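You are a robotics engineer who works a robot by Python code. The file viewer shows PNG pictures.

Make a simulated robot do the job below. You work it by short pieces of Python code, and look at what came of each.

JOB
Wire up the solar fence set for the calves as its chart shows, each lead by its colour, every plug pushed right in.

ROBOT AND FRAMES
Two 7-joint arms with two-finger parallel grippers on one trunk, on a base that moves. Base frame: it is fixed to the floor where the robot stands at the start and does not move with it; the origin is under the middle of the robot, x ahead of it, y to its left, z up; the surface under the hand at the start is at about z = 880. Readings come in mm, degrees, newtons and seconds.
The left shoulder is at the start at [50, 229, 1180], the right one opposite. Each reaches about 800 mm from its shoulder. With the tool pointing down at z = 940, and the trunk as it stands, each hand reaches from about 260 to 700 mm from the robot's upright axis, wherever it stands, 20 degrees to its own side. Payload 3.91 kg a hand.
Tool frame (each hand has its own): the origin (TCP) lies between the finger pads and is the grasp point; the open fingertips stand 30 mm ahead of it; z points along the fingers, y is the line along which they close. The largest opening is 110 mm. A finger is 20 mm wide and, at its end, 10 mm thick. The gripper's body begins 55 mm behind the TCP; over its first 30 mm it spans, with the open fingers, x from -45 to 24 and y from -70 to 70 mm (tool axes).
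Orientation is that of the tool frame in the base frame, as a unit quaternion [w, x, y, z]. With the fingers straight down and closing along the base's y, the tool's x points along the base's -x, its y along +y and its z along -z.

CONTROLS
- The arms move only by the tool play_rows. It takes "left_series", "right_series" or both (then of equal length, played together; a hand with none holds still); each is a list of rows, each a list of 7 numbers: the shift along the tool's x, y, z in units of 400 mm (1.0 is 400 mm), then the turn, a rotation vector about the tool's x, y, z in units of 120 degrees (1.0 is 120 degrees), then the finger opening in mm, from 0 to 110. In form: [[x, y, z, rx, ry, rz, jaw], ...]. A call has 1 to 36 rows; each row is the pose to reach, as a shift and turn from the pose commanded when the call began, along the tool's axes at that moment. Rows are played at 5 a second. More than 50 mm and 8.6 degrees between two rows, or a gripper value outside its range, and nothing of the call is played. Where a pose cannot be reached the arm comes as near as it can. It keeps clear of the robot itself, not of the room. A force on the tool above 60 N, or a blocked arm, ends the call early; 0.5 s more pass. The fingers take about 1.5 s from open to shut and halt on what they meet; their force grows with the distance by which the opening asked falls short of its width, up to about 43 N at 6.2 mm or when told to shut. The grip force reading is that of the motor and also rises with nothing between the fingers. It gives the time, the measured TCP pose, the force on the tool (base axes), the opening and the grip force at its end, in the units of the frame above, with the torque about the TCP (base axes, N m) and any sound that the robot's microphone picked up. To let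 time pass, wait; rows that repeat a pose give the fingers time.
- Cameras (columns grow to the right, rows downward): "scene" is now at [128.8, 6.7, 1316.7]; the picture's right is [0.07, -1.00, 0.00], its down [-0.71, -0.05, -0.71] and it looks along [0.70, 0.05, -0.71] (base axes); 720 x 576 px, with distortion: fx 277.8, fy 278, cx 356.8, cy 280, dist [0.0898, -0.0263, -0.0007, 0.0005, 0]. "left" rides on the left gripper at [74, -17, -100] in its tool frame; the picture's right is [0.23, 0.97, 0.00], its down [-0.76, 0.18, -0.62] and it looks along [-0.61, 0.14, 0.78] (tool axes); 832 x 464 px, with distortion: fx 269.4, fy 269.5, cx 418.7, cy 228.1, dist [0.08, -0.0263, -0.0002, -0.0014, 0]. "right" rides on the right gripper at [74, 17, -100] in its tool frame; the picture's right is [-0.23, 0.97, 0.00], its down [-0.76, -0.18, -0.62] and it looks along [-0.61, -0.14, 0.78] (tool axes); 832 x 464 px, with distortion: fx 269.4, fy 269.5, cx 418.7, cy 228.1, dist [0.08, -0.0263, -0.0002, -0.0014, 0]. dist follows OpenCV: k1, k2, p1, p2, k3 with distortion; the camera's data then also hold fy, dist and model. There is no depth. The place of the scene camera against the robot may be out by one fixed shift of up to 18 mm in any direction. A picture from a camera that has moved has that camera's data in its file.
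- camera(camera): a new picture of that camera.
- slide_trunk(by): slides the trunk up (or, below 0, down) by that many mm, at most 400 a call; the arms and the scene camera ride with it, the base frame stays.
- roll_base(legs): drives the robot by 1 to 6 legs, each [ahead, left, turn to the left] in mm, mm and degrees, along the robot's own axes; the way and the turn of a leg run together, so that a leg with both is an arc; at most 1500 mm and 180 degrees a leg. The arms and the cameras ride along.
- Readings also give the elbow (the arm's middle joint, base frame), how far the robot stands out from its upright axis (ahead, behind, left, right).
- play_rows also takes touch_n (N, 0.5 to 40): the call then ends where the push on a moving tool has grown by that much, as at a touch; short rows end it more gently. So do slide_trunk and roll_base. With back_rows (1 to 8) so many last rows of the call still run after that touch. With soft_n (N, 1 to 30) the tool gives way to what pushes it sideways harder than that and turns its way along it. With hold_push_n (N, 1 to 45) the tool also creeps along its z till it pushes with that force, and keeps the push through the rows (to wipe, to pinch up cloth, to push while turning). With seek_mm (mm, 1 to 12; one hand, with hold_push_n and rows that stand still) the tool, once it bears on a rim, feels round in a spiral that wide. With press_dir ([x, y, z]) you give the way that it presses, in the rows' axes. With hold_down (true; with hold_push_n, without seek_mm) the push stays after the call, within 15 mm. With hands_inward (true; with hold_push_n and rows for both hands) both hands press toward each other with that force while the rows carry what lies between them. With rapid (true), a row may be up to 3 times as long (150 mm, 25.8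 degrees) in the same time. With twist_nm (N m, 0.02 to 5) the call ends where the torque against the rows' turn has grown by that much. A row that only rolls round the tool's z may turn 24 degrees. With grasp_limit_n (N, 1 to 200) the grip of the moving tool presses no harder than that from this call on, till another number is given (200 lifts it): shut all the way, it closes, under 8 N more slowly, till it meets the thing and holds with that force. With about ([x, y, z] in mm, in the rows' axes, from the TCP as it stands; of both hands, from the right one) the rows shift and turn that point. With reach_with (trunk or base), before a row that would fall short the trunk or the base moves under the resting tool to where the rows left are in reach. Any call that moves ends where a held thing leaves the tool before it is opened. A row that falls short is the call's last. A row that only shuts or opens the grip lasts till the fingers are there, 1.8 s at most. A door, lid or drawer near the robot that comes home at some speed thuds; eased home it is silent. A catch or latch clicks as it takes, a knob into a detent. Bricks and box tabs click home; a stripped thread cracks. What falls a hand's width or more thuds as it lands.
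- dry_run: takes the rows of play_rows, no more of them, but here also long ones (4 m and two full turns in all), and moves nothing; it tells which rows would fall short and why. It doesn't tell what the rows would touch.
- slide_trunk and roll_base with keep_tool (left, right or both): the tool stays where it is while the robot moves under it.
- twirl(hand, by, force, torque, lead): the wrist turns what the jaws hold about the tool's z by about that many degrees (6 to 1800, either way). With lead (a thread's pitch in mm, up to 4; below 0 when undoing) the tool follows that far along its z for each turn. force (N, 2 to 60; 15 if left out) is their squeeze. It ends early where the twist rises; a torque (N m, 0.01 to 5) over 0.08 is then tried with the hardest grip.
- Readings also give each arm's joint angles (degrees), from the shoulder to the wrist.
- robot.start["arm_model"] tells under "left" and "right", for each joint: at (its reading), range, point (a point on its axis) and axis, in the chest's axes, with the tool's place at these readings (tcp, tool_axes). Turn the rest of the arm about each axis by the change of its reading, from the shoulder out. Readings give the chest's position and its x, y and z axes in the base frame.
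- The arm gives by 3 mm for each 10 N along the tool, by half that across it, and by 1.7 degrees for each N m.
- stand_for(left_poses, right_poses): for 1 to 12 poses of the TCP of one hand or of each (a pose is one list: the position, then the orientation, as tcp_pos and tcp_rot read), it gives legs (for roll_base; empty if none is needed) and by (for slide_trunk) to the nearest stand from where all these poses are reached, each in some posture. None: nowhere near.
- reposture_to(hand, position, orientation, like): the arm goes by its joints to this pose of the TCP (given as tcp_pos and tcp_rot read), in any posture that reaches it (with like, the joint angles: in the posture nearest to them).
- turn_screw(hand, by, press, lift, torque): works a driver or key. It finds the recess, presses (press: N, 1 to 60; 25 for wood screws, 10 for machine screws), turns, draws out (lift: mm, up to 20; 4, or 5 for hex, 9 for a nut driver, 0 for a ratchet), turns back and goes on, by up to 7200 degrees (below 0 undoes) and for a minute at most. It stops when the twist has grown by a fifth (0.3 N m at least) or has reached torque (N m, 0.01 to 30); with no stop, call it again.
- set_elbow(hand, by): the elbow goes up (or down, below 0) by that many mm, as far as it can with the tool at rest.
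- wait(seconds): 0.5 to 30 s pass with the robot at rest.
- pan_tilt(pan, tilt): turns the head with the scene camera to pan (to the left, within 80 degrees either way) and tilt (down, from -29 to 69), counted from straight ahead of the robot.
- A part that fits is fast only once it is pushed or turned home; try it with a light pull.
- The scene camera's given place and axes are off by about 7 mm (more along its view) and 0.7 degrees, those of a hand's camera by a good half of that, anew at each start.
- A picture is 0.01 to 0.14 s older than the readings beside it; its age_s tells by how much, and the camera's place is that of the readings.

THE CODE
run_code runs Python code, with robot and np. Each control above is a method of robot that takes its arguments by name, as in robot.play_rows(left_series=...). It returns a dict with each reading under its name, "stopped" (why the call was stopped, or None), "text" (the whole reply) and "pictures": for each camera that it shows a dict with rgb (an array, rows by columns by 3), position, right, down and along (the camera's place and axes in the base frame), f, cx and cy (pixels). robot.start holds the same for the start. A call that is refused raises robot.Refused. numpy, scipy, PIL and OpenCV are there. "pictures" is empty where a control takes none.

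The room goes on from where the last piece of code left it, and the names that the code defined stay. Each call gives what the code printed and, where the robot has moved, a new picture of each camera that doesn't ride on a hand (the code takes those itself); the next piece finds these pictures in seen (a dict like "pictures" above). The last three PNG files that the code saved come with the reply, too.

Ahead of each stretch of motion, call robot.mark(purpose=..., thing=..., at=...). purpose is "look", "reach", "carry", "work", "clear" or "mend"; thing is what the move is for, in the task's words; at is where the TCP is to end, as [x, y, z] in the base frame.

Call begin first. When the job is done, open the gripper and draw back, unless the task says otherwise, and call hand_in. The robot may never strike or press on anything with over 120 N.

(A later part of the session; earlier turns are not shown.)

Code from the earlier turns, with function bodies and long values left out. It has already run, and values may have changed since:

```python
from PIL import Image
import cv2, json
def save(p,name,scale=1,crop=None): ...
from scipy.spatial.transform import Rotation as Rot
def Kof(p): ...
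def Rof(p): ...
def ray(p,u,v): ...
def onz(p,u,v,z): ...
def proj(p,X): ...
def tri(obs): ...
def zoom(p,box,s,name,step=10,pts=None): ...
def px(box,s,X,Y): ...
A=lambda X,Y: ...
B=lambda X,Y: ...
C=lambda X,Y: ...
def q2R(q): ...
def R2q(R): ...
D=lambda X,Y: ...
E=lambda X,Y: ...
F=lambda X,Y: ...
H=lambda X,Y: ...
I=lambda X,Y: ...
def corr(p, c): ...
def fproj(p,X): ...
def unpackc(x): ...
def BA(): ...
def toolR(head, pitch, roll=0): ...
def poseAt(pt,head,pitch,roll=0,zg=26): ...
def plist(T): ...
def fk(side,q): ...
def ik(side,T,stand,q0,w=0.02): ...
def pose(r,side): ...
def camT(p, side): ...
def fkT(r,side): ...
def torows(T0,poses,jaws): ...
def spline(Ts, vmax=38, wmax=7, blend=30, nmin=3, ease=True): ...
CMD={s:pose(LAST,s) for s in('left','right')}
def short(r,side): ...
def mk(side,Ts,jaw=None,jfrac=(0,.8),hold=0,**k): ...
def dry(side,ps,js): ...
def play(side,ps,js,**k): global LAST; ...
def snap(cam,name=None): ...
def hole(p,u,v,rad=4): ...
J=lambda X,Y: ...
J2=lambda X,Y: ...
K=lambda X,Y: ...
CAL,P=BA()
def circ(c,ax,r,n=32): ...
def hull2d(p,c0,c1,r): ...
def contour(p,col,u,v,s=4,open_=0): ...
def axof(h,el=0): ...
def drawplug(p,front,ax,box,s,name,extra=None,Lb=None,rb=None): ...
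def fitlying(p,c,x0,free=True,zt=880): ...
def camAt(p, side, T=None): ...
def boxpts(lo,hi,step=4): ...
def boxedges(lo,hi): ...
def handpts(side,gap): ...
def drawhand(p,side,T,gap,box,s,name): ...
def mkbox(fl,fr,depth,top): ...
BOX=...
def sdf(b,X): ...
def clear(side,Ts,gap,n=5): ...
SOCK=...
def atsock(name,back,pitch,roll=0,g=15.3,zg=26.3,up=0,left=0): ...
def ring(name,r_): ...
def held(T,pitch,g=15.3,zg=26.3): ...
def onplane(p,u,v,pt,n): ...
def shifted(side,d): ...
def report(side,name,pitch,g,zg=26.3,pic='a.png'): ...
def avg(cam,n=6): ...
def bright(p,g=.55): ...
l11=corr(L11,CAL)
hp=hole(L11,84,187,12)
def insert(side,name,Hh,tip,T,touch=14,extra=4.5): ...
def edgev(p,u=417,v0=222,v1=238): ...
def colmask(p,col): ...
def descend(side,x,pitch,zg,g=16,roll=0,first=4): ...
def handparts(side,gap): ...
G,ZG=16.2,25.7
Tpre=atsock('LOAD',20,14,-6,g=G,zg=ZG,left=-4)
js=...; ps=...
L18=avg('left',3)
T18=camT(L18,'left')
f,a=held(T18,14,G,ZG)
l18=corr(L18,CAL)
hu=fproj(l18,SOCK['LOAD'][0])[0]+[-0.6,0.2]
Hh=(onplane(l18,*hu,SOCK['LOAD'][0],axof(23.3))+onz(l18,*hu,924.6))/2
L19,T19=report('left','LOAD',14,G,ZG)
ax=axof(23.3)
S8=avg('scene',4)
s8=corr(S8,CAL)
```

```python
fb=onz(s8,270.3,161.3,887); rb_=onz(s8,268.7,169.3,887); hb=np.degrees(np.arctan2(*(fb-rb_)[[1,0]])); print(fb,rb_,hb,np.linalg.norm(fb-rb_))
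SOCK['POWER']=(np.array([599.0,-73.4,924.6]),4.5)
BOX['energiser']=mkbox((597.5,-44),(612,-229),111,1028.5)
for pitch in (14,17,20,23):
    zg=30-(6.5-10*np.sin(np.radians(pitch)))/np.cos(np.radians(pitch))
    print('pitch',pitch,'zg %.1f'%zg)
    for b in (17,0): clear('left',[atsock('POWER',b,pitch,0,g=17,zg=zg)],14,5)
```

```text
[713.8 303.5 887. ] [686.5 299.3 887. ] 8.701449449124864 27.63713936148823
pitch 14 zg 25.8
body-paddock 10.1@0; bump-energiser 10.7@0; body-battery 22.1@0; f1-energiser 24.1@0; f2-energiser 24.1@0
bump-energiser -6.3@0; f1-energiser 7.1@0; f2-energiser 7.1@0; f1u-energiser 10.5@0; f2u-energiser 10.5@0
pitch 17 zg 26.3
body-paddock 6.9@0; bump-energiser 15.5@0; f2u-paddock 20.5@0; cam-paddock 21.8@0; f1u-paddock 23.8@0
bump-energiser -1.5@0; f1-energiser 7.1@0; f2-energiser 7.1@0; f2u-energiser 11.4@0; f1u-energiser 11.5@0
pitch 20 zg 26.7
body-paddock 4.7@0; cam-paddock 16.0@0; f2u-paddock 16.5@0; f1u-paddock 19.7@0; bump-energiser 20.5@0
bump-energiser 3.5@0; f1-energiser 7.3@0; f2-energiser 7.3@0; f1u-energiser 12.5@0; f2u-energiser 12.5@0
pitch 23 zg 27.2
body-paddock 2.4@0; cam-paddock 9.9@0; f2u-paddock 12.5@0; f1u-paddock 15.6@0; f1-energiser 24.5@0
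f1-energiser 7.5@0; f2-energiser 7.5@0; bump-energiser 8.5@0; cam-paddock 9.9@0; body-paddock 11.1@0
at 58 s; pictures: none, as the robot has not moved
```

```python
robot.mark(purpose='clear',thing='blue plug in BATTERY LOAD',at=[float(x) for x in CMD['left'][0]+[0,0,80]])
r=play('left',[shifted('left',ax*2.2),shifted('left',ax*2.2)],[0,30])
Th=poseAt(np.array([713.8,303.5,887+45])-axof(8.7)*21,8.7,18,zg=26.2)
ps,js=mk('left',[shifted('left',-ax*12+[0,0,95]),poseAt((590,170,1022),15,16),(Th[0]+[-12,-15,35],Th[1]),Th],jaw=33,vmax=40,blend=25)
clear('left',ps,33,6); dry('left',ps,js)
robot.mark(purpose='reach',thing='blue lead, second plug',at=[float(x) for x in Th[0]])
r=play('left',ps,js)
L20=avg('left',3); T20=camT(L20,'left'); print(T20[0]-Th[0],np.degrees(Rot.from_matrix(T20[1]@Th[1].T).as_rotvec()))
l20=corr(L20,CAL); uv=fproj(l20,np.array([713.8,303.5,887])-axof(8.7)*13)[0]
try:
    x,e=fitlying(l20,contour(L20,'blue',*uv,open_=9),[713.8,303.5,8.7],free=False); print('b2',x,e)
except Exception as ex: print(ex); x=[713.8,303.5,8.7]
drawplug(l20,[x[0],x[1],887],axof(x[2]),(360,100,500,230),8,'b.png')
zoom(L20,(0,0,832,464),2,'c.png',40)
```

```text
t 59.1 stopped: None | pos [529.3, 10.4, 950.0] F [0.5, -0.2, 0.3] T [0.0, -0.02, 0.0] gap 30.2 grip 0.1 q [81.2, 9.8, -89.6, 88.7, 66.1, -85.2, 100.5] elbow [385.5, 297.0, 1141.0] chest [44.3, 14.7, 1190.1]
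    left joints allow a turn about the tool's z of: [270.0, -120.0]
    stops so far: 1
    err to aim [ 0.8  0.5 -0.4] [ 0.  -0.5 -0.1]
f1-battery 15.0@0; f2-battery 15.1@0; f1u-battery 18.3@0; f2u-battery 18.5@0; body-paddock 29.8@0; body-battery 35.3@0
14 rows; every row is in reach
t 62.5 stopped: None | pos [686.1, 300.1, 958.3] F [-0.2, 0.4, -0.2] T [0.04, -0.04, -0.03] gap 33.3 grip 0.1 q [81.1, 30.8, -83.4, 59.9, 71.6, -72.9, 36.6] elbow [349.9, 403.1, 1150.6] chest [43.3, 15.5, 1192.8]
    left joints allow a turn about the tool's z of: [210.0, -140.0]
    stops so far: 1
    err to aim [1.1 1.  1.4] [ 0.  -0.4  0.2]
[1.6 0.4 1.8] [ 0.1 -0.4  0.3]
b2 [715.1 303.9  10.4] 0.23348333023989198
at 63 s; pictures: scene, b.png, c.png
```

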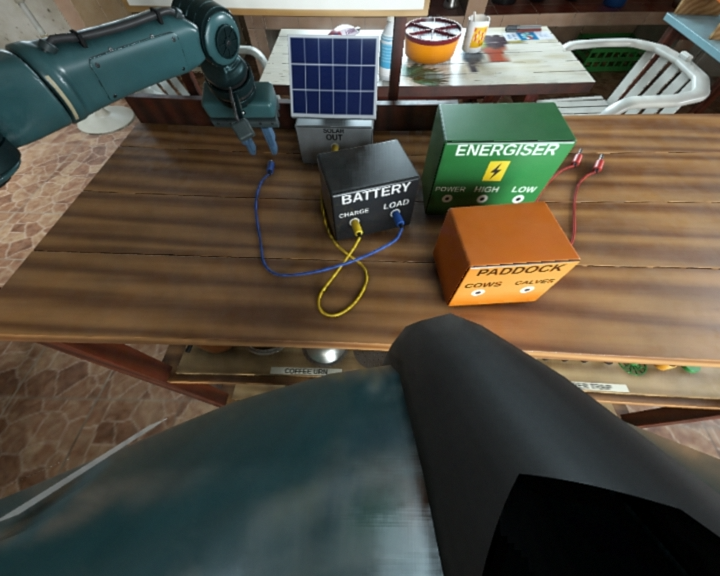

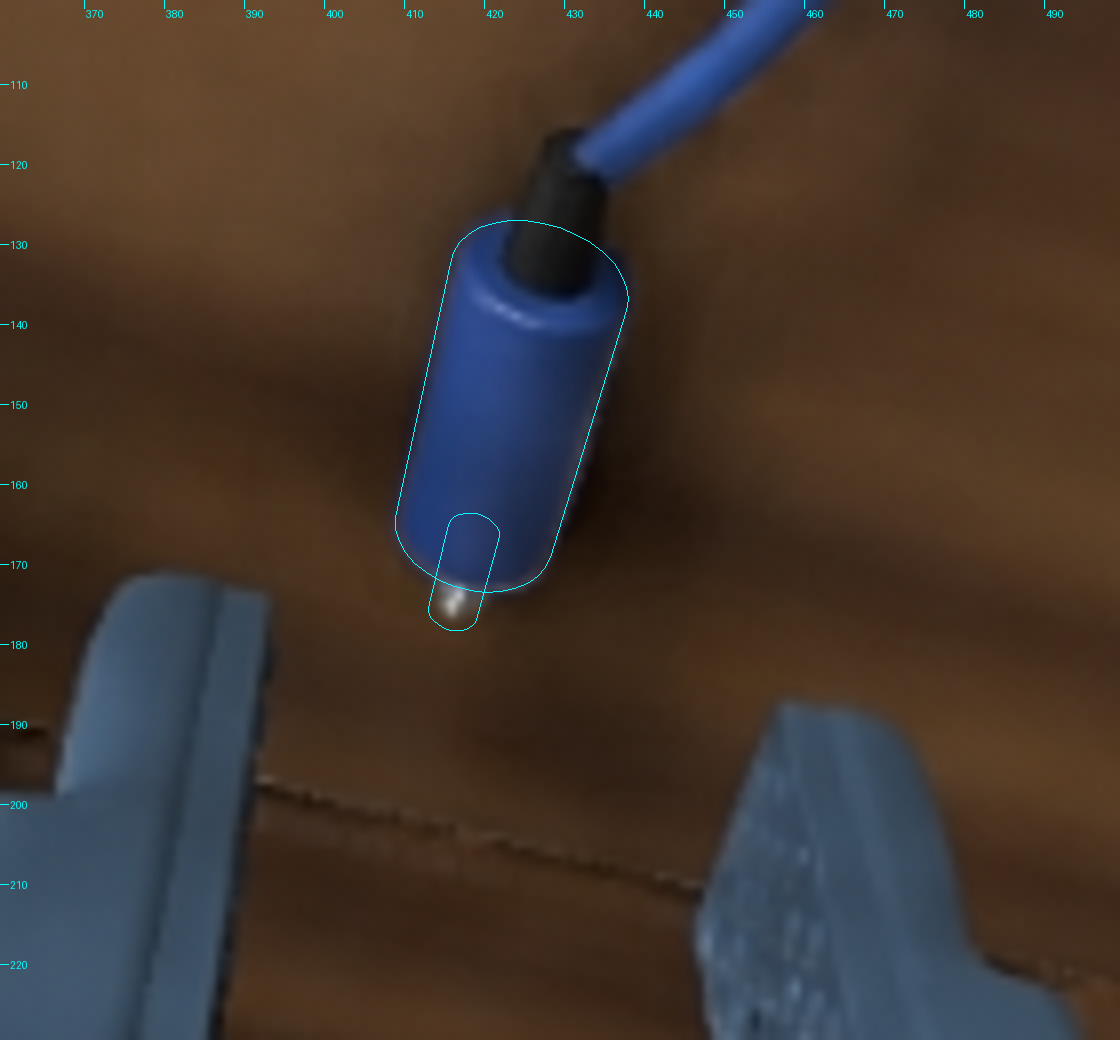

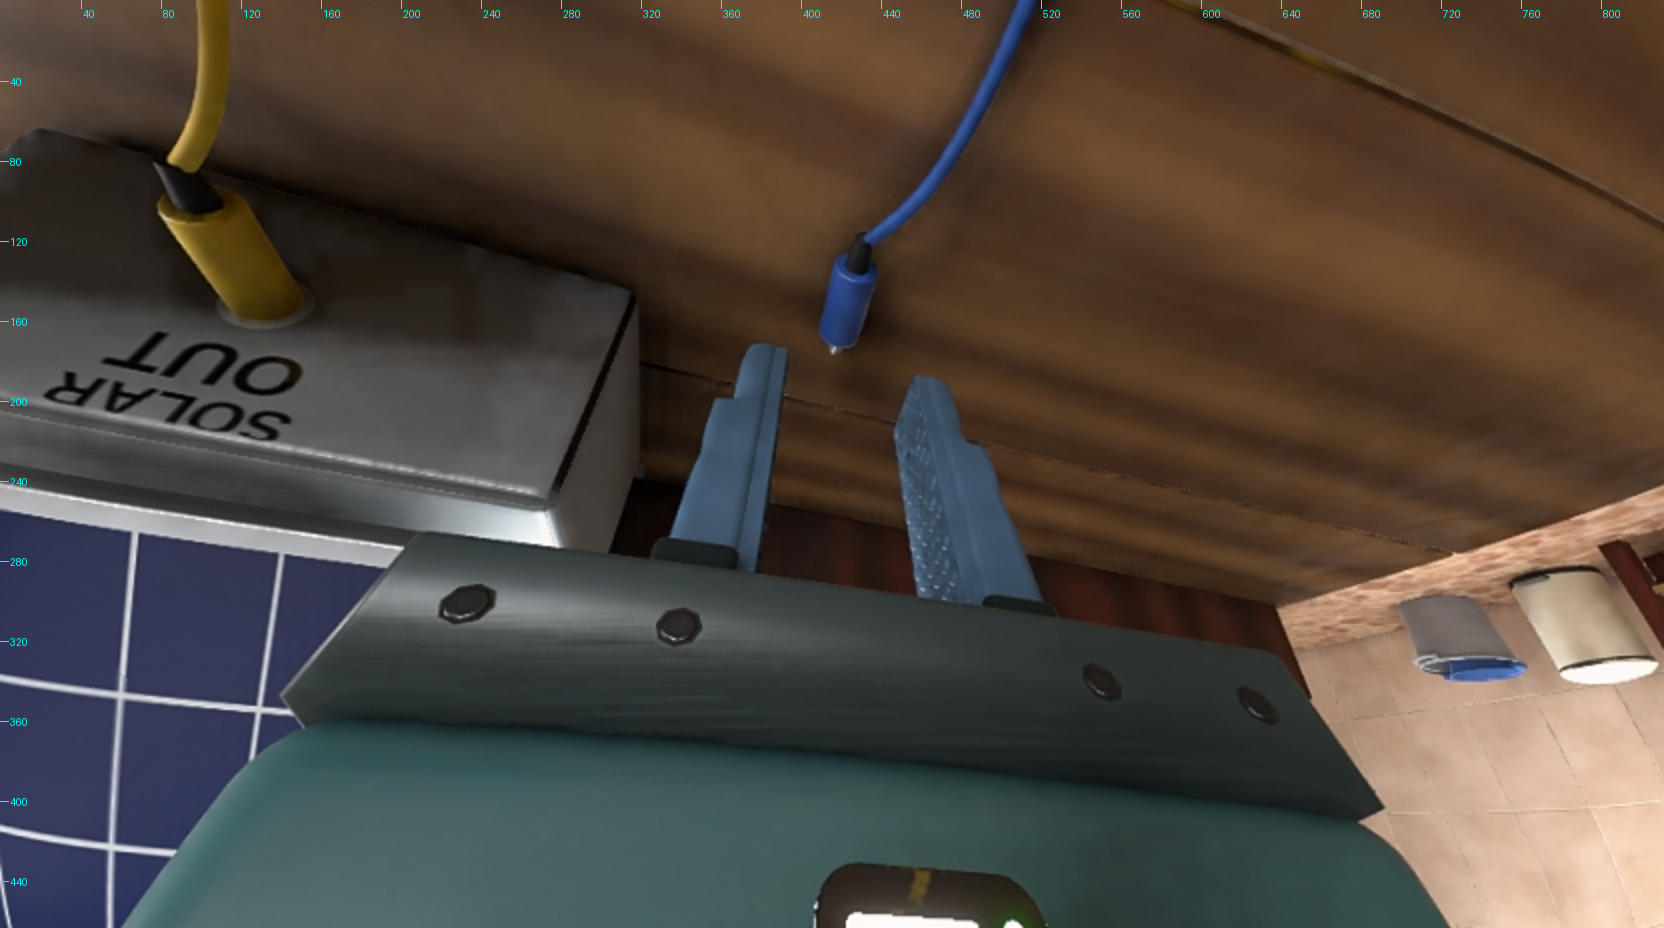

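```python
CMD['left']=T20; THING='blue lead, second plug'
L21,T21=descend('left',x,18.5,26.2,g=21.3)
x9,e=fitlying(corr(L21,CAL),contour(L21,'blue',421,210,open_=12),x,free=False); print(x9,e)
gp=T21[0]+T21[1]@[0,0,26.2]; d=np.array([x9[0],x9[1],887])-gp
print('front ahead of finger centre',d@axof(x[2]),'left',d@axof(x[2]+90),'up',d[2])
drawplug(corr(L21,CAL),[x9[0],x9[1],887],axof(x9[2]),(360,150,480,260),9,'b.png')
# paddock top back edge seen from close
b=BOX['paddock']; back=b[0]+b[1][:,0]*b[2][0]
for X,Y in ((5,303),(200,378),(440,455)):
    print(onplane(l18,*px((0,0),2,X,Y),back,b[1][:,0]))
zoom(corr(L19,CAL),(0,0,416,300),3,'c.png',20)
```

```text
t 63.7 stopped: None | pos [684.3, 298.2, 915.3] F [0.5, 0.2, 0.0] T [-0.02, 0.01, 0.0] gap 33.3 grip 0.0 q [78.2, 29.6, -86.2, 57.7, 71.1, -68.2, 38.3] elbow [349.5, 399.7, 1137.7] chest [44.6, 14.2, 1191.2]
    left joints allow a turn about the tool's z of: [210.0, -140.0]
    stops so far: 1
    err to aim [-1.6 -0.4 -0.5] [ 0.1  0.2 -0.2]
t 65.2 stopped: stopped in row 5 (left hand): the force on the tool changed by as much as was asked; the commanded pose now lies on the row's line, as far along as the tool got | pos [685.2, 297.7, 911.2] F [0.0, -0.3, -0.6] T [0.01, 0.02, 0.04] gap 33.3 grip 0.1 q [77.8, 29.5, -86.1, 57.4, 70.9, -67.9, 38.2] elbow [347.5, 394.2, 1134.9] chest [44.6, 14.2, 1191.2]
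    left joints allow a turn about the tool's z of: [210.0, -140.0]
    stops so far: 1
    stopped in row 5 (left hand): the force on the tool changed by as much as was asked; the commanded pose now lies on the row's line, as far along as the tool got
    err to aim [-0.7 -0.9  7.4] [ 0.1  0.2 -0.2]
[-1.2  1.6  0.5] lowest corner 880.7262111589779 879.5774103850274
[713.  304.4   9.9] 0.40511478616332397
front ahead of finger centre 20.31200327579714 left -0.9742587668368571 up -0.48222612996994485
[ 514.7 -103.8  988.7]
[511.  -85.3 989.3]
[506.3 -61.6 988.9]
at 65 s; pictures: scene, b.png, c.png
```

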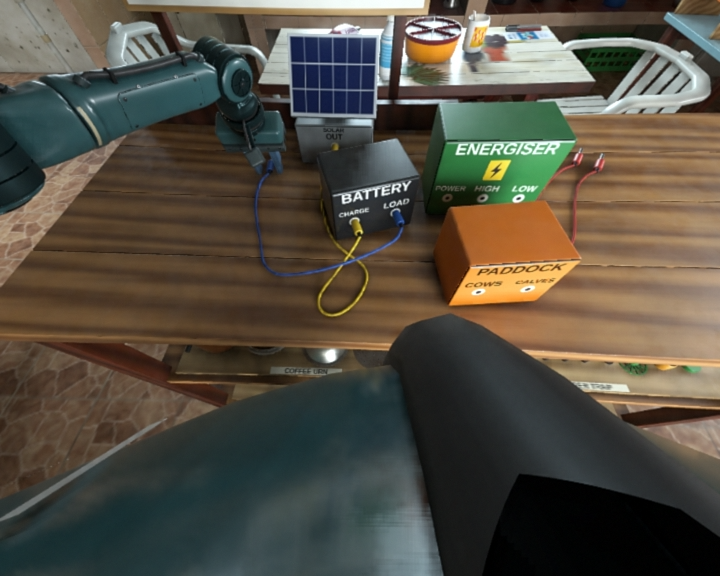

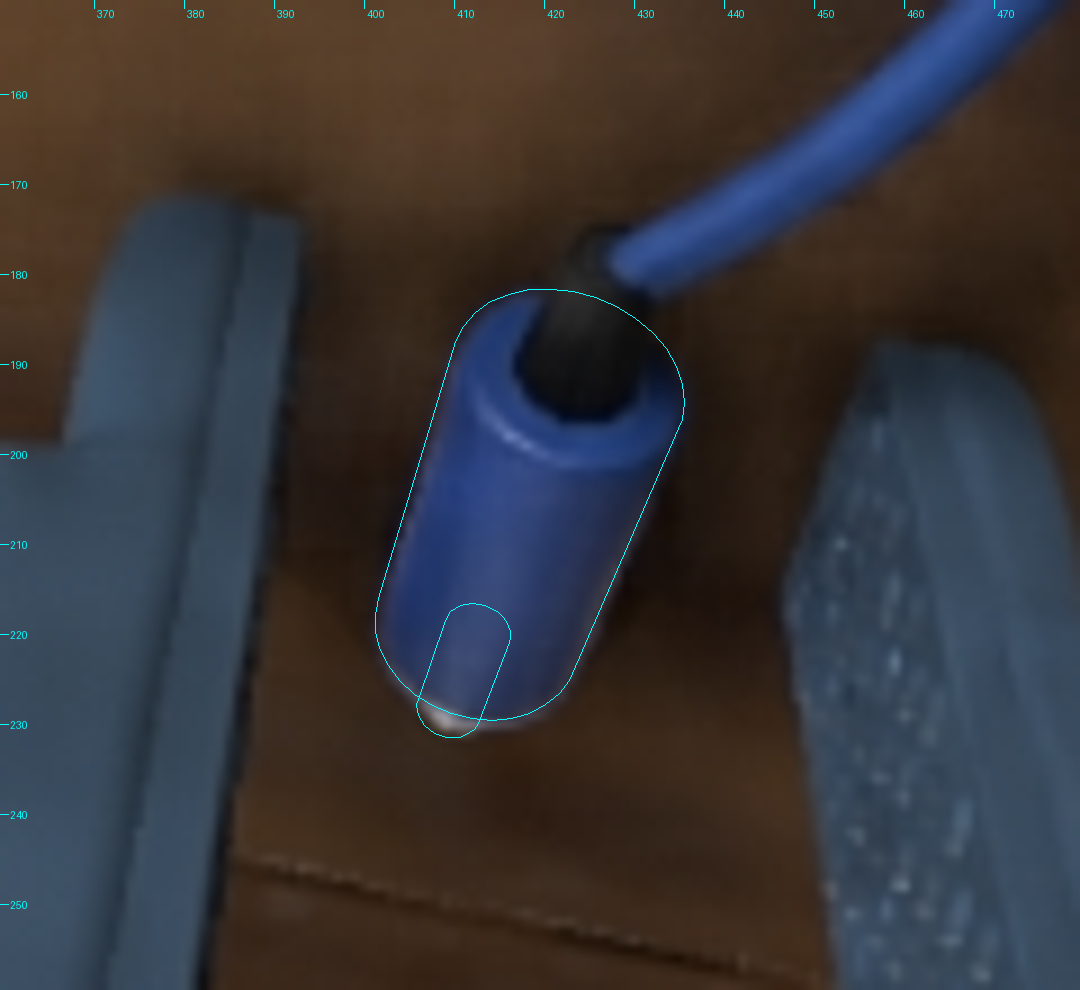

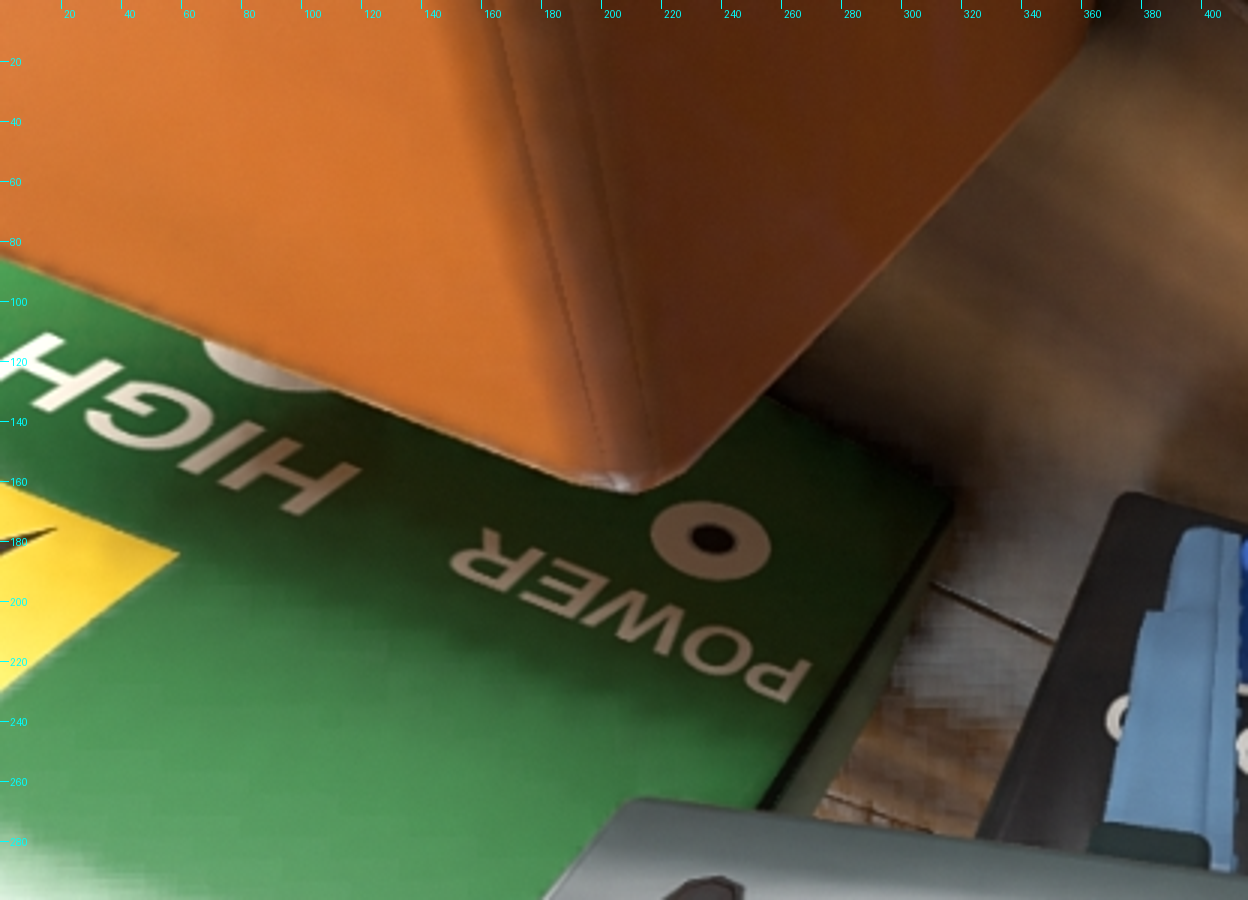

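```python
h=x9[2]
Tn=shifted('left',-axof(h+90)*0.9+[0,0,0.4])
robot.mark(purpose='reach',thing=THING,at=[float(a) for a in Tn[0]])
r=play('left',[Tn,Tn],[24,0])
L22=avg('left',3)
PIT,G,ZG=18.5,21.3,26.2
f4,a4=held((np.zeros(3),np.eye(3)),PIT,G,ZG)
drawplug(camAt(L22,'left'),f4,a4,(380,155,470,245),12,'a.png')
BOX['paddock']=mkbox((398,-78),(424.5,-212.3),110,990)
hp19=hole(L19,237,179.3,9); l19=corr(L19,CAL)
print(onz(l19,*hp19,924.6),onz(l11,*hp,924.6),tri([(l19,)+hp19,(l11,)+hp]))
SOCK['POWER']=(np.array([599.0,-73.2,924.6]),4.5)
Tpre=atsock('POWER',16,PIT,0,g=G,zg=ZG,up=2)
way=[shifted('left',[-18,0,60]),poseAt((490,210,980),10,PIT),poseAt((462,60,985),8,PIT),poseAt((535,-35,980),5,PIT),atsock('POWER',19,PIT,0,g=G,zg=ZG,up=28,left=3),Tpre]
ps,js=mk('left',way,jaw=0,vmax=30,wmax=7.5,blend=18)
clear('left',ps,13,9); clear('left',[atsock('POWER',0,PIT,0,g=G,zg=ZG)],13,5); dry('left',ps,js)
pl=np.array([held(T,PIT,G+10,ZG)[0] for T in ps]); print('pin tip clear',{k:round(float(sdf(b,pl).min()),1) for k,b in BOX.items()})
```

```text
t 66.2 stopped: None | pos [684.6, 296.8, 911.5] F [0.6, 0.2, 0.2] T [-0.04, -0.02, 0.0] gap 12.3 grip 42.8 q [77.8, 29.4, -86.1, 57.4, 70.8, -67.9, 38.3] elbow [348.2, 397.5, 1133.4] chest [44.6, 14.2, 1191.3]
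    left joints allow a turn about the tool's z of: [210.0, -140.0]
    stops so far: 1
    err to aim [-0.3 -2.5 -1.2] [ 0.1  0.2 -0.2]
[600.8 -74.3 924.6] [598.6 -72.9 924.6] (array([604.8, -75.3, 921.6]), [0.3, 0.3])
body-paddock 6.0@22; f1-table 11.0@0; f2-table 11.0@0; f2u-paddock 11.3@18; f2-paddock 15.6@18; f1u-paddock 18.3@22; cam-paddock 19.1@22; bump-energiser 21.2@22; f1-battery 25.8@19
bump-energiser 5.2@0; f1-energiser 11.4@0; f2-energiser 11.4@0; body-paddock 12.4@0; f1u-energiser 16.2@0
23 rows; every row is in reach
pin tip clear {'paddock': 62.6, 'energiser': 6.8, 'battery': 13.2, 'solar': 69.0, 'panel': 73.3, 'table': 17.8, 'chart': 210.9}
at 66 s; pictures: scene, a.png
```

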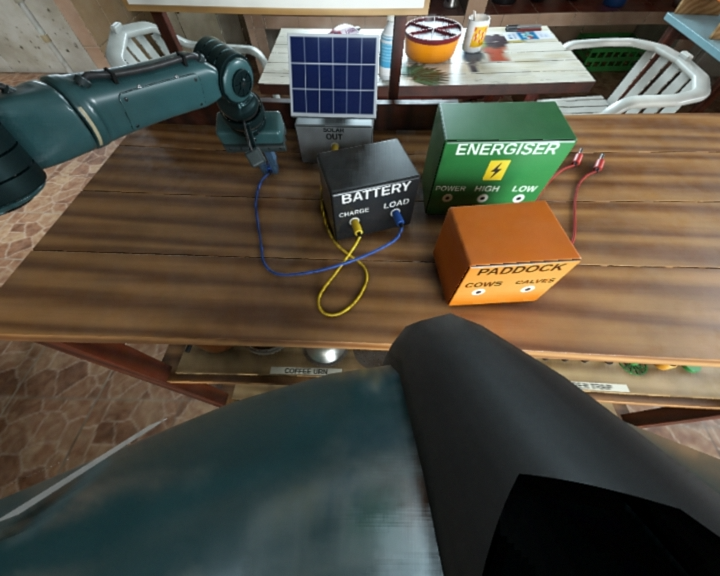

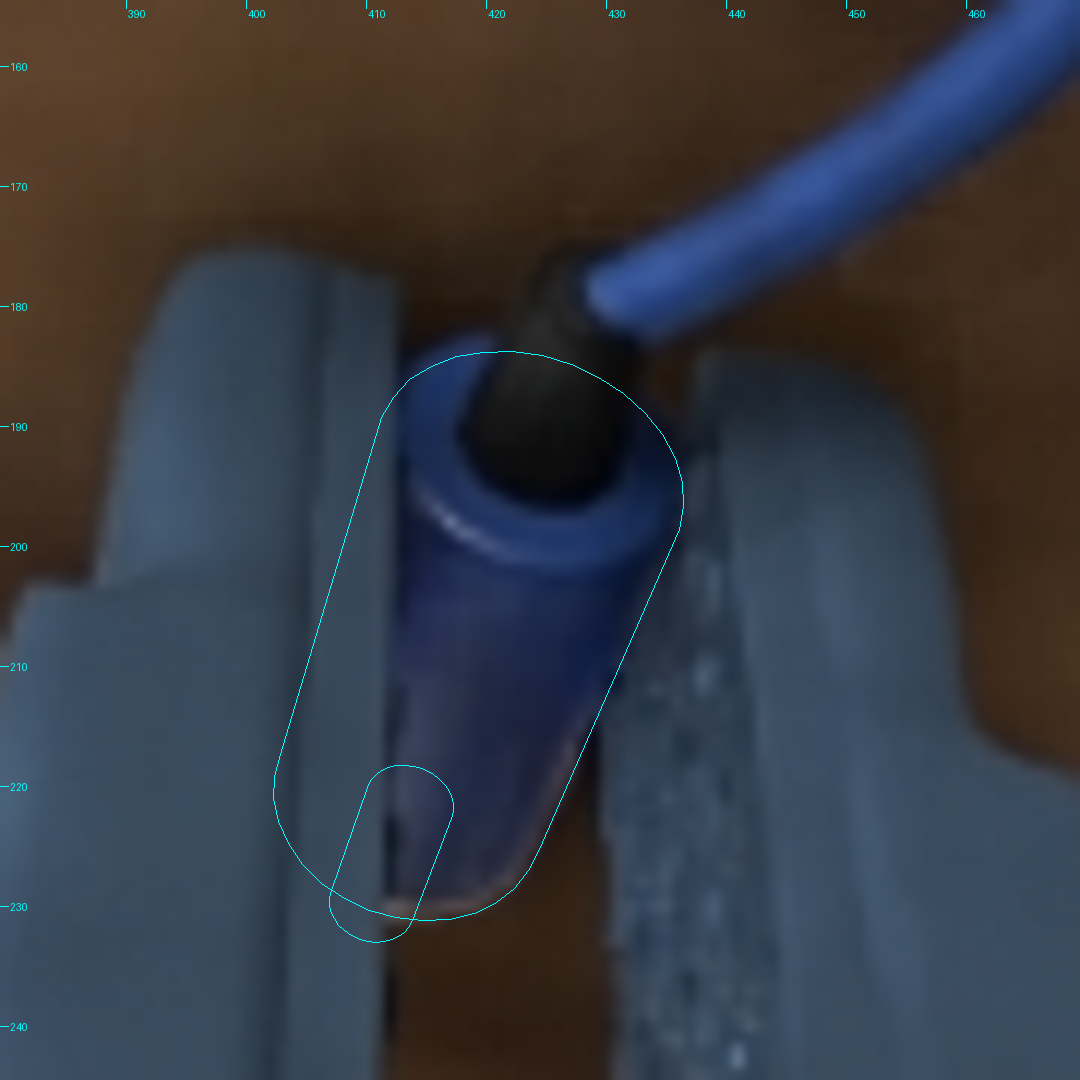

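```python
G=20.6
SOCK['POWER']=(np.array([599.6,-73.6,924.6]),4.5)
Tv=atsock('POWER',24,PIT,0,g=G,zg=ZG,up=28,left=30)
way=[shifted('left',[-18,0,60]),poseAt((490,210,980),10,PIT),poseAt((462,65,985),8,PIT),poseAt((525,-18,982),5,PIT),Tv]
ps,js=mk('left',way,jaw=0,vmax=32,wmax=7.5,blend=20)
clear('left',ps,13,9)
pl=np.array([held(T,PIT,G+10,ZG)[0] for T in ps]); print('pin tip clear',{k:round(float(sdf(b,pl).min()),1) for k,b in BOX.items()})
assert sdf(BOX['battery'],pl).min()>6
robot.mark(purpose='carry',thing='blue lead, second plug to ENERGISER POWER',at=[float(a) for a in Tpre[0]])
r=play('left',ps,js)
L23=avg('left',3); T23=camT(L23,'left'); print(T23[0]-Tv[0])
f,a=held(T23,PIT,G,ZG)
drawplug(corr(L23,CAL),f,a,(330,150,470,270),9,'a.png',extra=[ring('POWER',3),ring('POWER',9)])
zoom(L23,(0,0,832,464),2,'b.png',40)
```

```text
f1-table 11.7@0; f2-table 11.7@0; f2u-paddock 13.1@17; f1-battery 18.6@18; f1u-battery 18.7@19; f2-paddock 19.0@17; f2-battery 24.9@11; f1u-paddock 25.0@19; f1u-table 28.5@0
pin tip clear {'paddock': 66.4, 'energiser': 14.2, 'battery': 13.1, 'solar': 69.0, 'panel': 73.1, 'table': 18.5, 'chart': 212.8}
t 70.6 stopped: None | pos [544.9, -49.0, 975.2] F [0.1, -0.4, -0.7] T [0.01, 0.0, 0.0] gap 12.3 grip 43.1 q [83.7, -2.1, -88.0, 76.7, 65.3, -87.7, 80.2] elbow [390.8, 229.0, 1153.1] chest [44.3, 15.3, 1188.5]
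    left joints allow a turn about the tool's z of: [250.0, -120.0]
    stops so far: 1
    err to aim [ 0.4 -1.2 -2.2] [ 0.1  0.3 -0.1]
[-0.1 -0.6 -1. ]
at 71 s; pictures: scene, a.png, b.png
```

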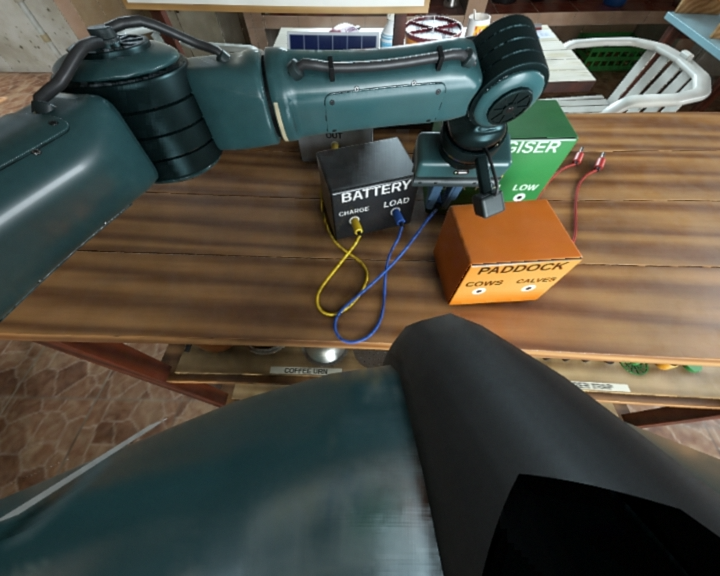

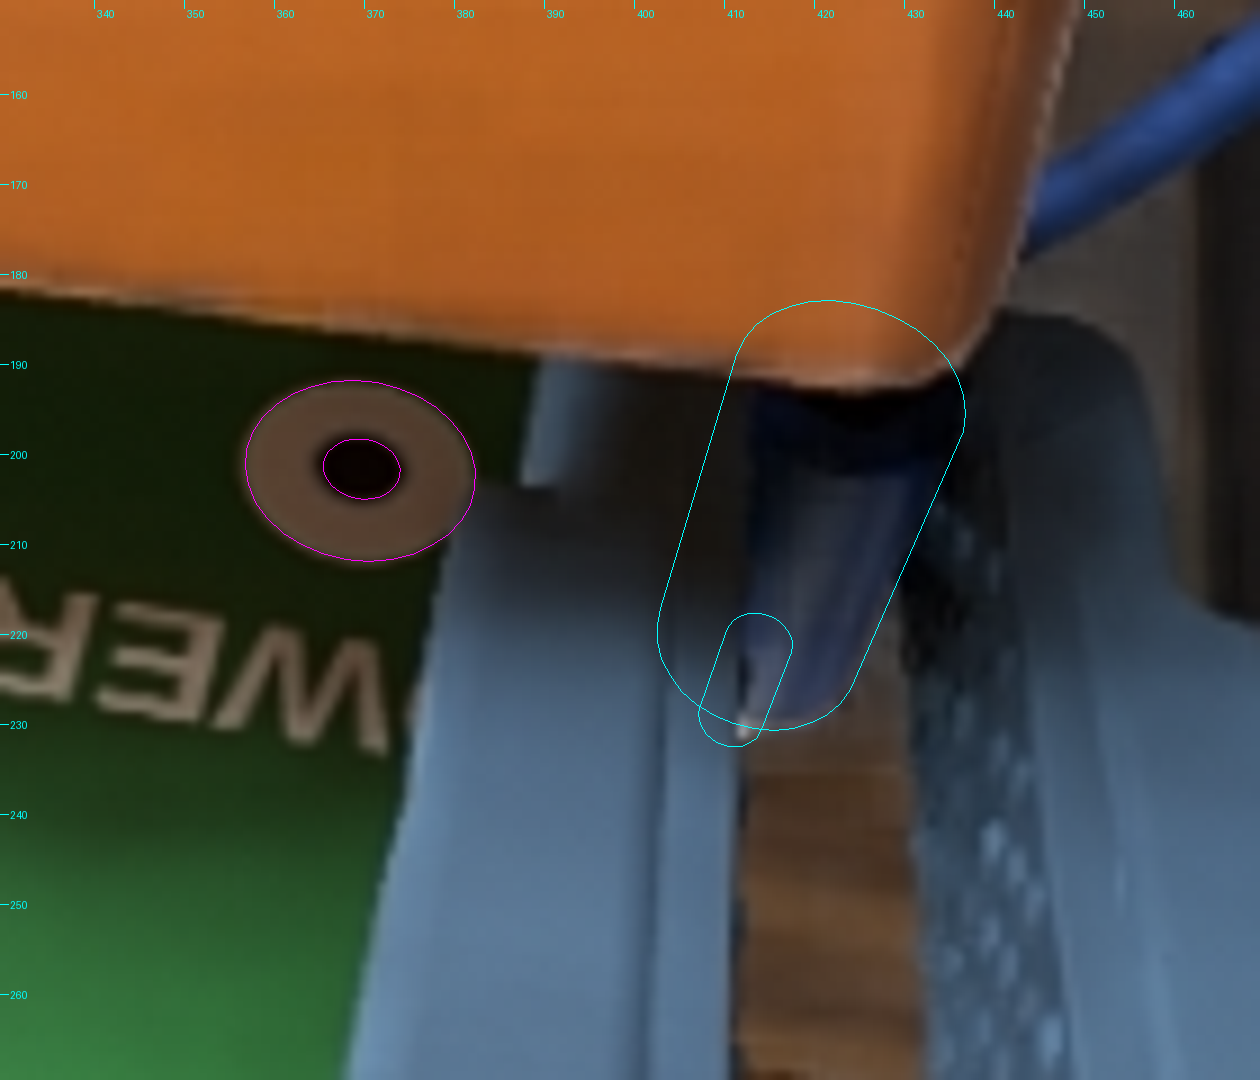

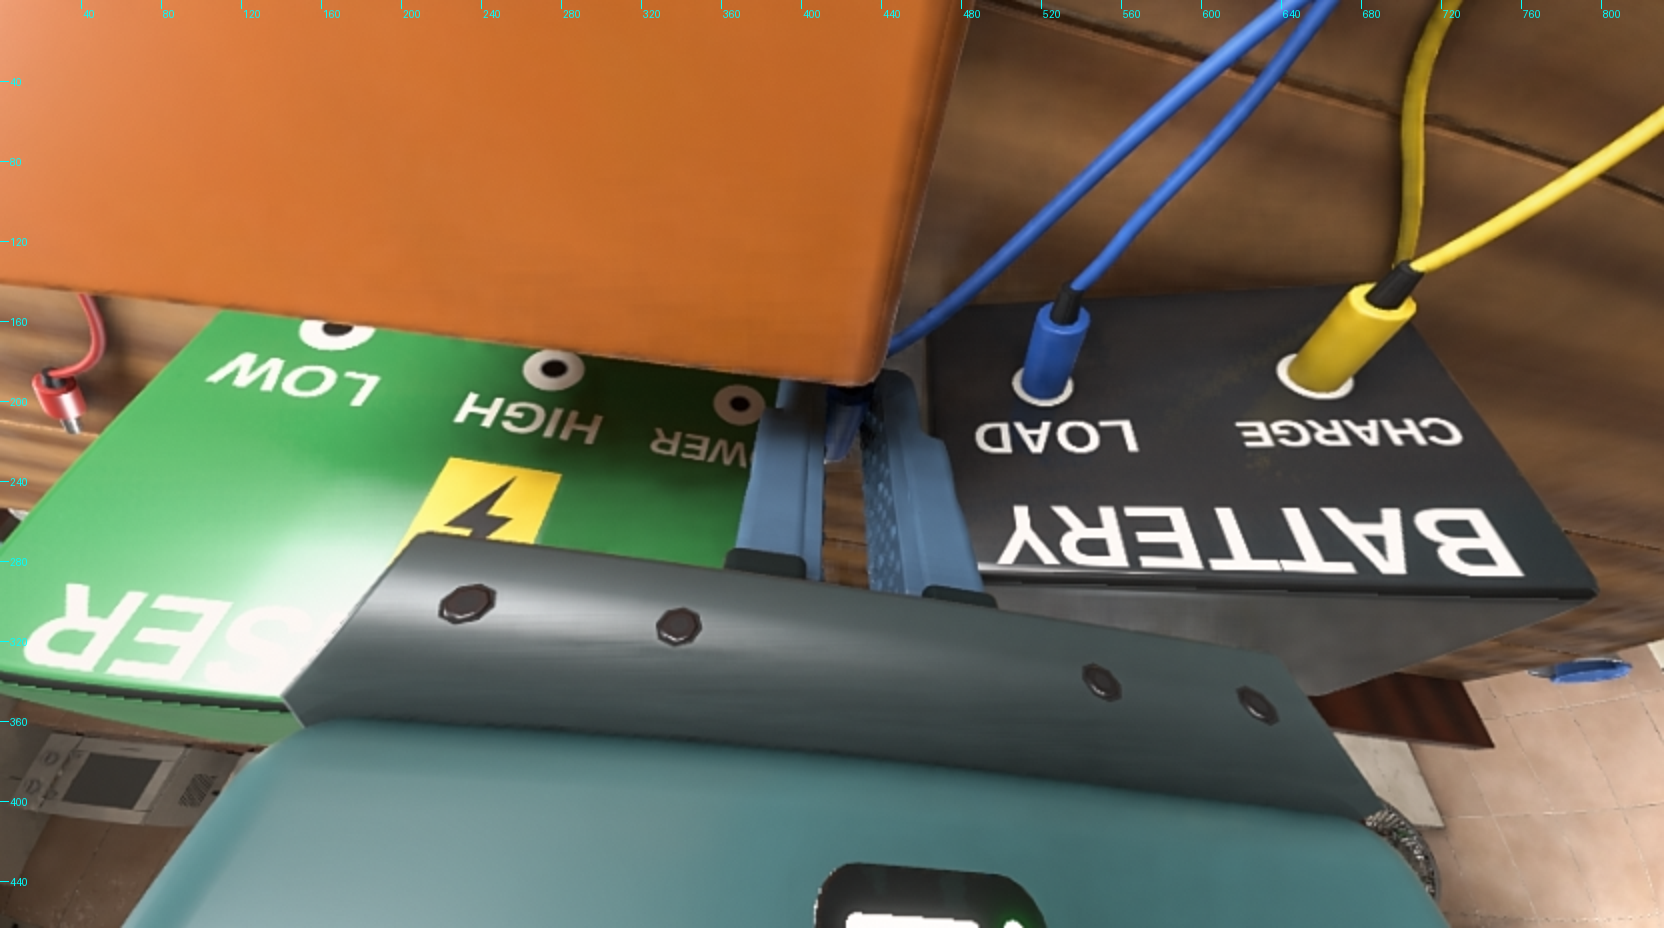

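```python
l23=corr(L23,CAL)
hP=onz(l23,*hole(L23,369.6,201.6,6),924.6); hH=onz(l23,*hole(L23,277,184.5,8),924.6); hL=onz(l23,168,163.5,924.6); print(hP,hH,hL,np.degrees(np.arctan2(*(hP-hH)[[1,0]]))-90,np.degrees(np.arctan2(*(hP-hL)[[1,0]]))-90)
CMD['left']=T23
Tpre=atsock('POWER',15,PIT,0,g=G,zg=ZG,up=0.5)
ps,js=mk('left',[atsock('POWER',17,PIT,0,g=G,zg=ZG,up=10,left=4),Tpre],jaw=0,vmax=12,blend=6)
clear('left',ps,13,4)
r=play('left',ps,js,touch_n=6)
L24=avg('left',4); T24=camT(L24,'left'); print(T24[0]-Tpre[0]); l24=corr(L24,CAL)
f,a=held(T24,PIT,G,ZG)
def facewarp(p,name,w=(-45,45),hh=(-20,50),s=10):
    c,h=SOCK[name]; yy,zz=np.meshgrid(np.arange(w[1],w[0],-1/s),np.arange(hh[1],hh[0],-1/s))
    X=c+yy.reshape(-1,1)*axof(h+90)+zz.reshape(-1,1)*np.array([0,0,1.]); uv=fproj(p,X).astype(np.float32)
    return cv2.remap(bright(p,.6)['rgb'],uv[:,0].reshape(yy.shape),uv[:,1].reshape(yy.shape),cv2.INTER_CUBIC)
w1=facewarp(l19,'POWER',s=8); w2=facewarp(l24,'POWER',s=8); w3=facewarp(l23,'POWER',s=8)
Image.fromarray(np.vstack([np.hstack([w1,w2]),np.hstack([w3,(w1/2+w2/2).astype(np.uint8)])])).save('a.png')
drawplug(bright(l24,.6),f,a,(360,190,470,290),9,'b.png',extra=[ring('POWER',3),ring('POWER',9)])
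```

```text
[599.5 -73.8 924.6] [ 604.2 -135.1  924.6] [ 609.1 -196.9  924.6] 4.330665035230481 4.4457266368519015
body-paddock 4.5@5; f2u-paddock 16.8@5; cam-paddock 17.6@5; bump-energiser 18.9@5
t 72.9 stopped: None | pos [555.1, -77.6, 949.0] F [-0.4, 0.2, -0.1] T [0.0, 0.01, -0.02] gap 12.3 grip 43.2 q [81.9, -8.6, -90.7, 66.9, 64.1, -83.5, 78.5] elbow [387.7, 195.4, 1148.3] chest [44.3, 15.4, 1188.8]
    left joints allow a turn about the tool's z of: [250.0, -110.0]
    stops so far: 1
    err to aim [-0.7 -0.6 -0.9] [ 0.2 -0.2 -0.1]
[ 0.3 -1.2  0.5]
at 73 s; pictures: scene, a.png, b.png
```

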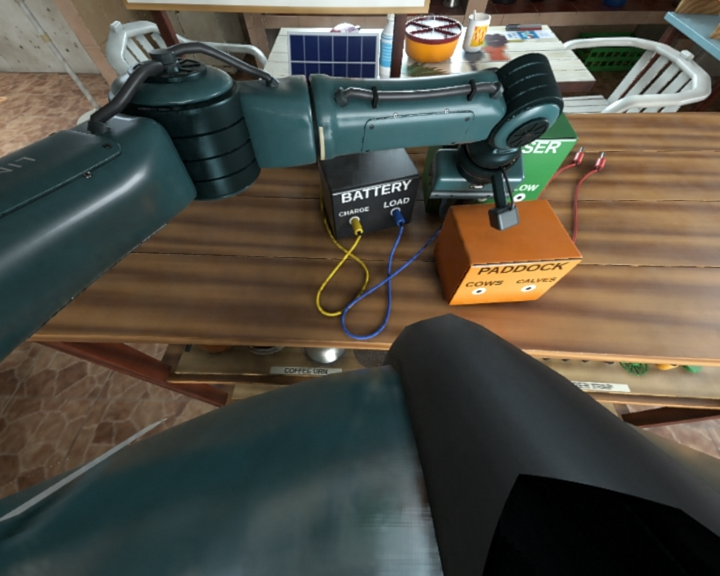

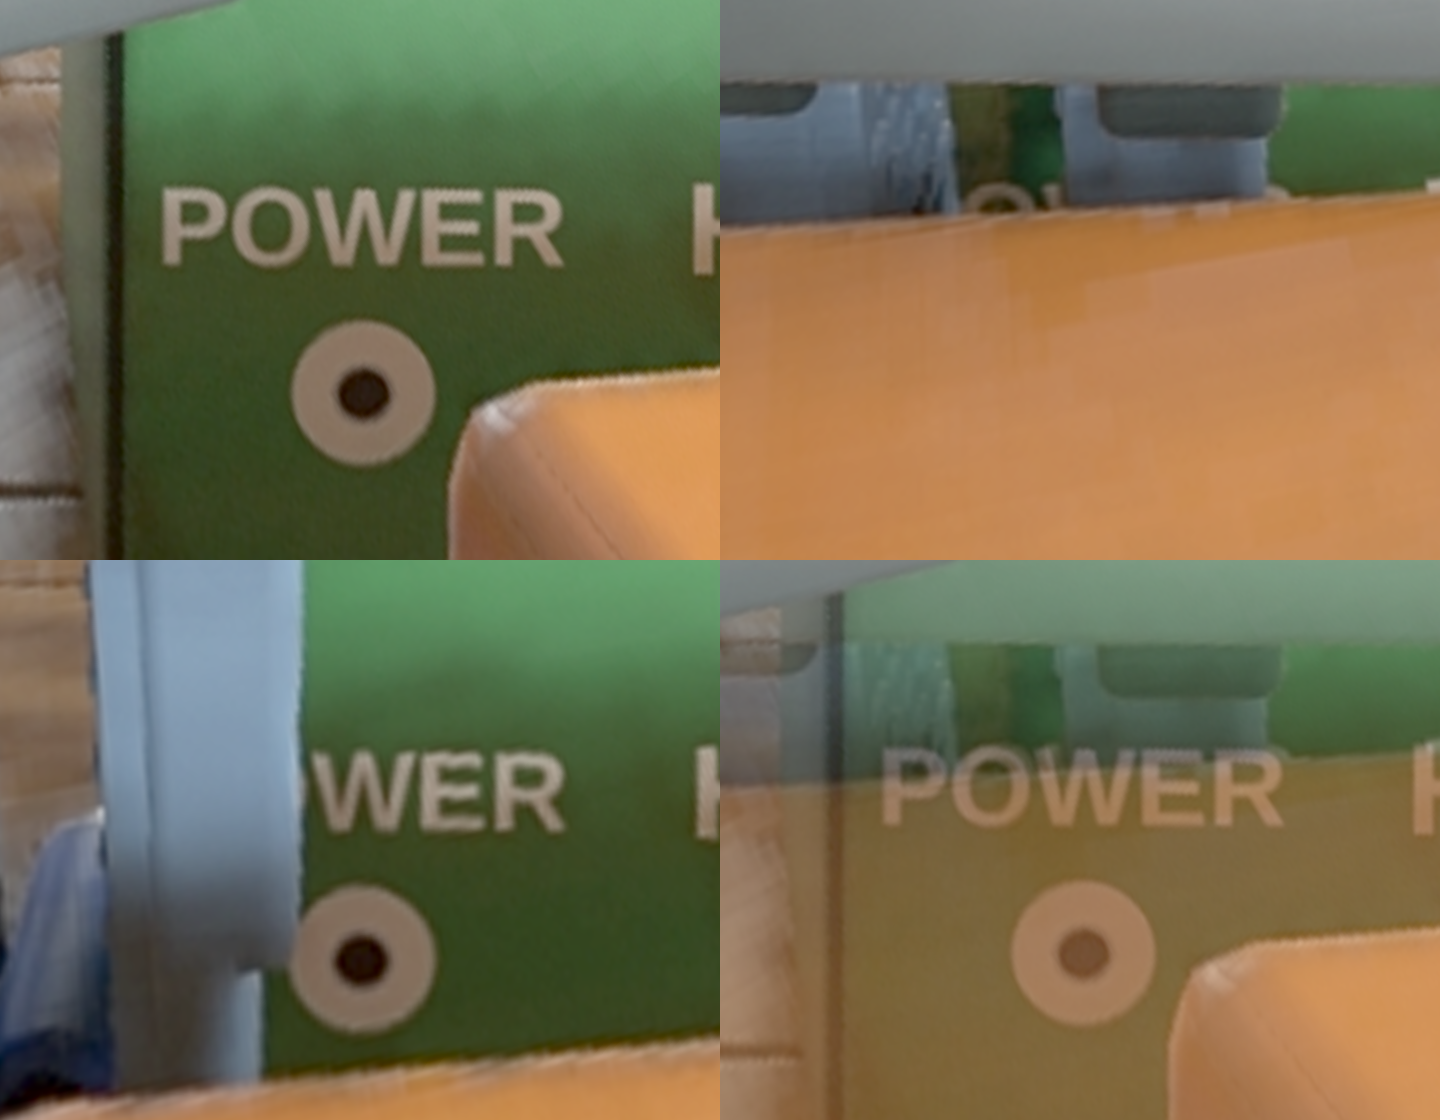

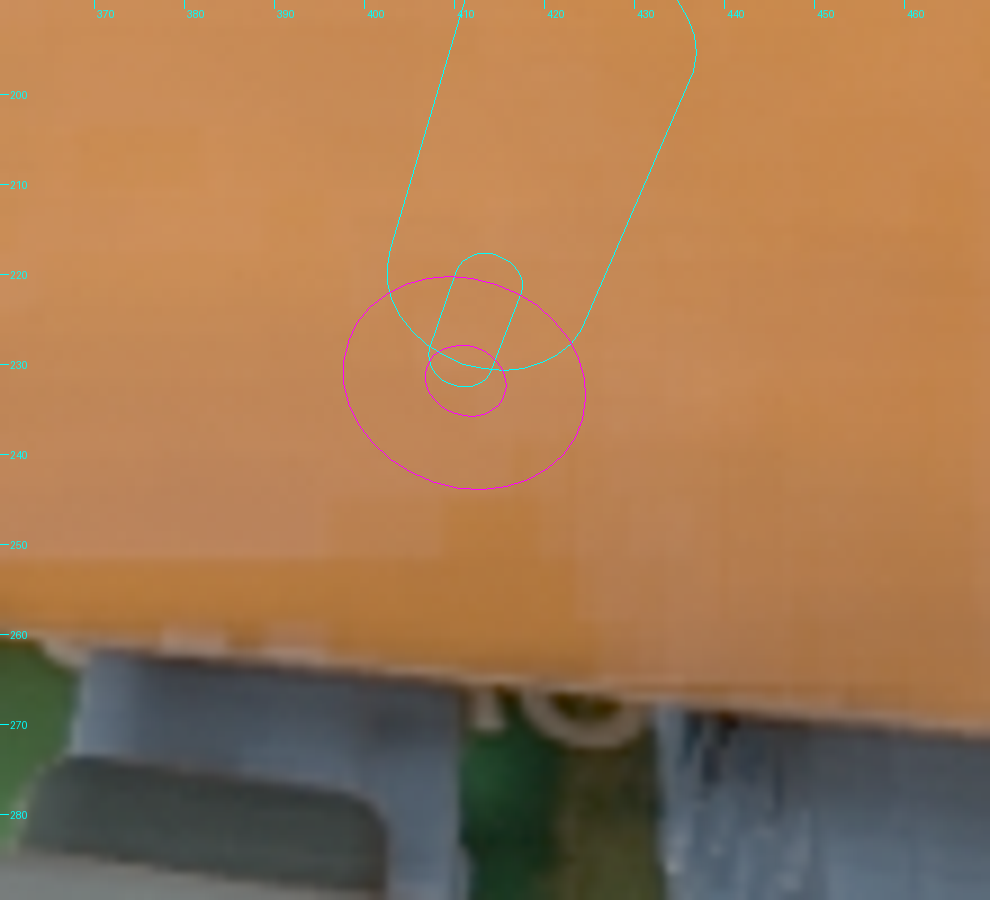

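```python
Hh=SOCK['POWER'][0]-axof(94.5)*1.2+[0,0,0.8]
r=insert('left','POWER',Hh,f+a*10,T24,touch=14,extra=13)
L25,T25=report('left','POWER',PIT,G,ZG); L25=avg('left',4); edgev(L25,415,224,242)
zoom(bright(L25),(370,190,470,290),9,'b.png')
```

```text
along 4.6231662407908996 lat [ 0.  -0.  -0.4]
t 76.9 stopped: stopped in row 18 (left hand): the force on the tool changed by as much as was asked; the commanded pose now lies on the row's line, as far along as the tool got | pos [573.0, -77.2, 949.6] F [1.5, 1.2, 1.8] T [0.02, -0.09, -0.02] gap 12.3 grip 43.3 q [81.8, -9.9, -90.0, 61.6, 64.2, -82.6, 74.5] elbow [386.1, 188.8, 1146.3] chest [44.3, 15.4, 1188.8]
    left joints allow a turn about the tool's z of: [250.0, -120.0]
    heard: snap
    stops so far: 1
    stopped in row 18 (left hand): the force on the tool changed by as much as was asked; the commanded pose now lies on the row's line, as far along as the tool got
    err to aim [-10.   -2.3   0.1] [ 0.6  0.2 -0.1]
body front to face: cam -2.2, tcp -2.0 left 0.1 up -0.7 push -1.6
224:34,18,17 225:12,10,18 226:8,12,23 227:6,11,22 228:5,10,20 229:6,9,17 230:9,10,14 231:19,16,17 232:18,13,13 233:19,15,14 234:5,4,3 235:1,2,3 236:1,3,4 237:1,4,5 238:1,4,6 239:2,6,7 240:1,5,6 241:2,6,6
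at 77 s; pictures: scene, a.png, b.png
```

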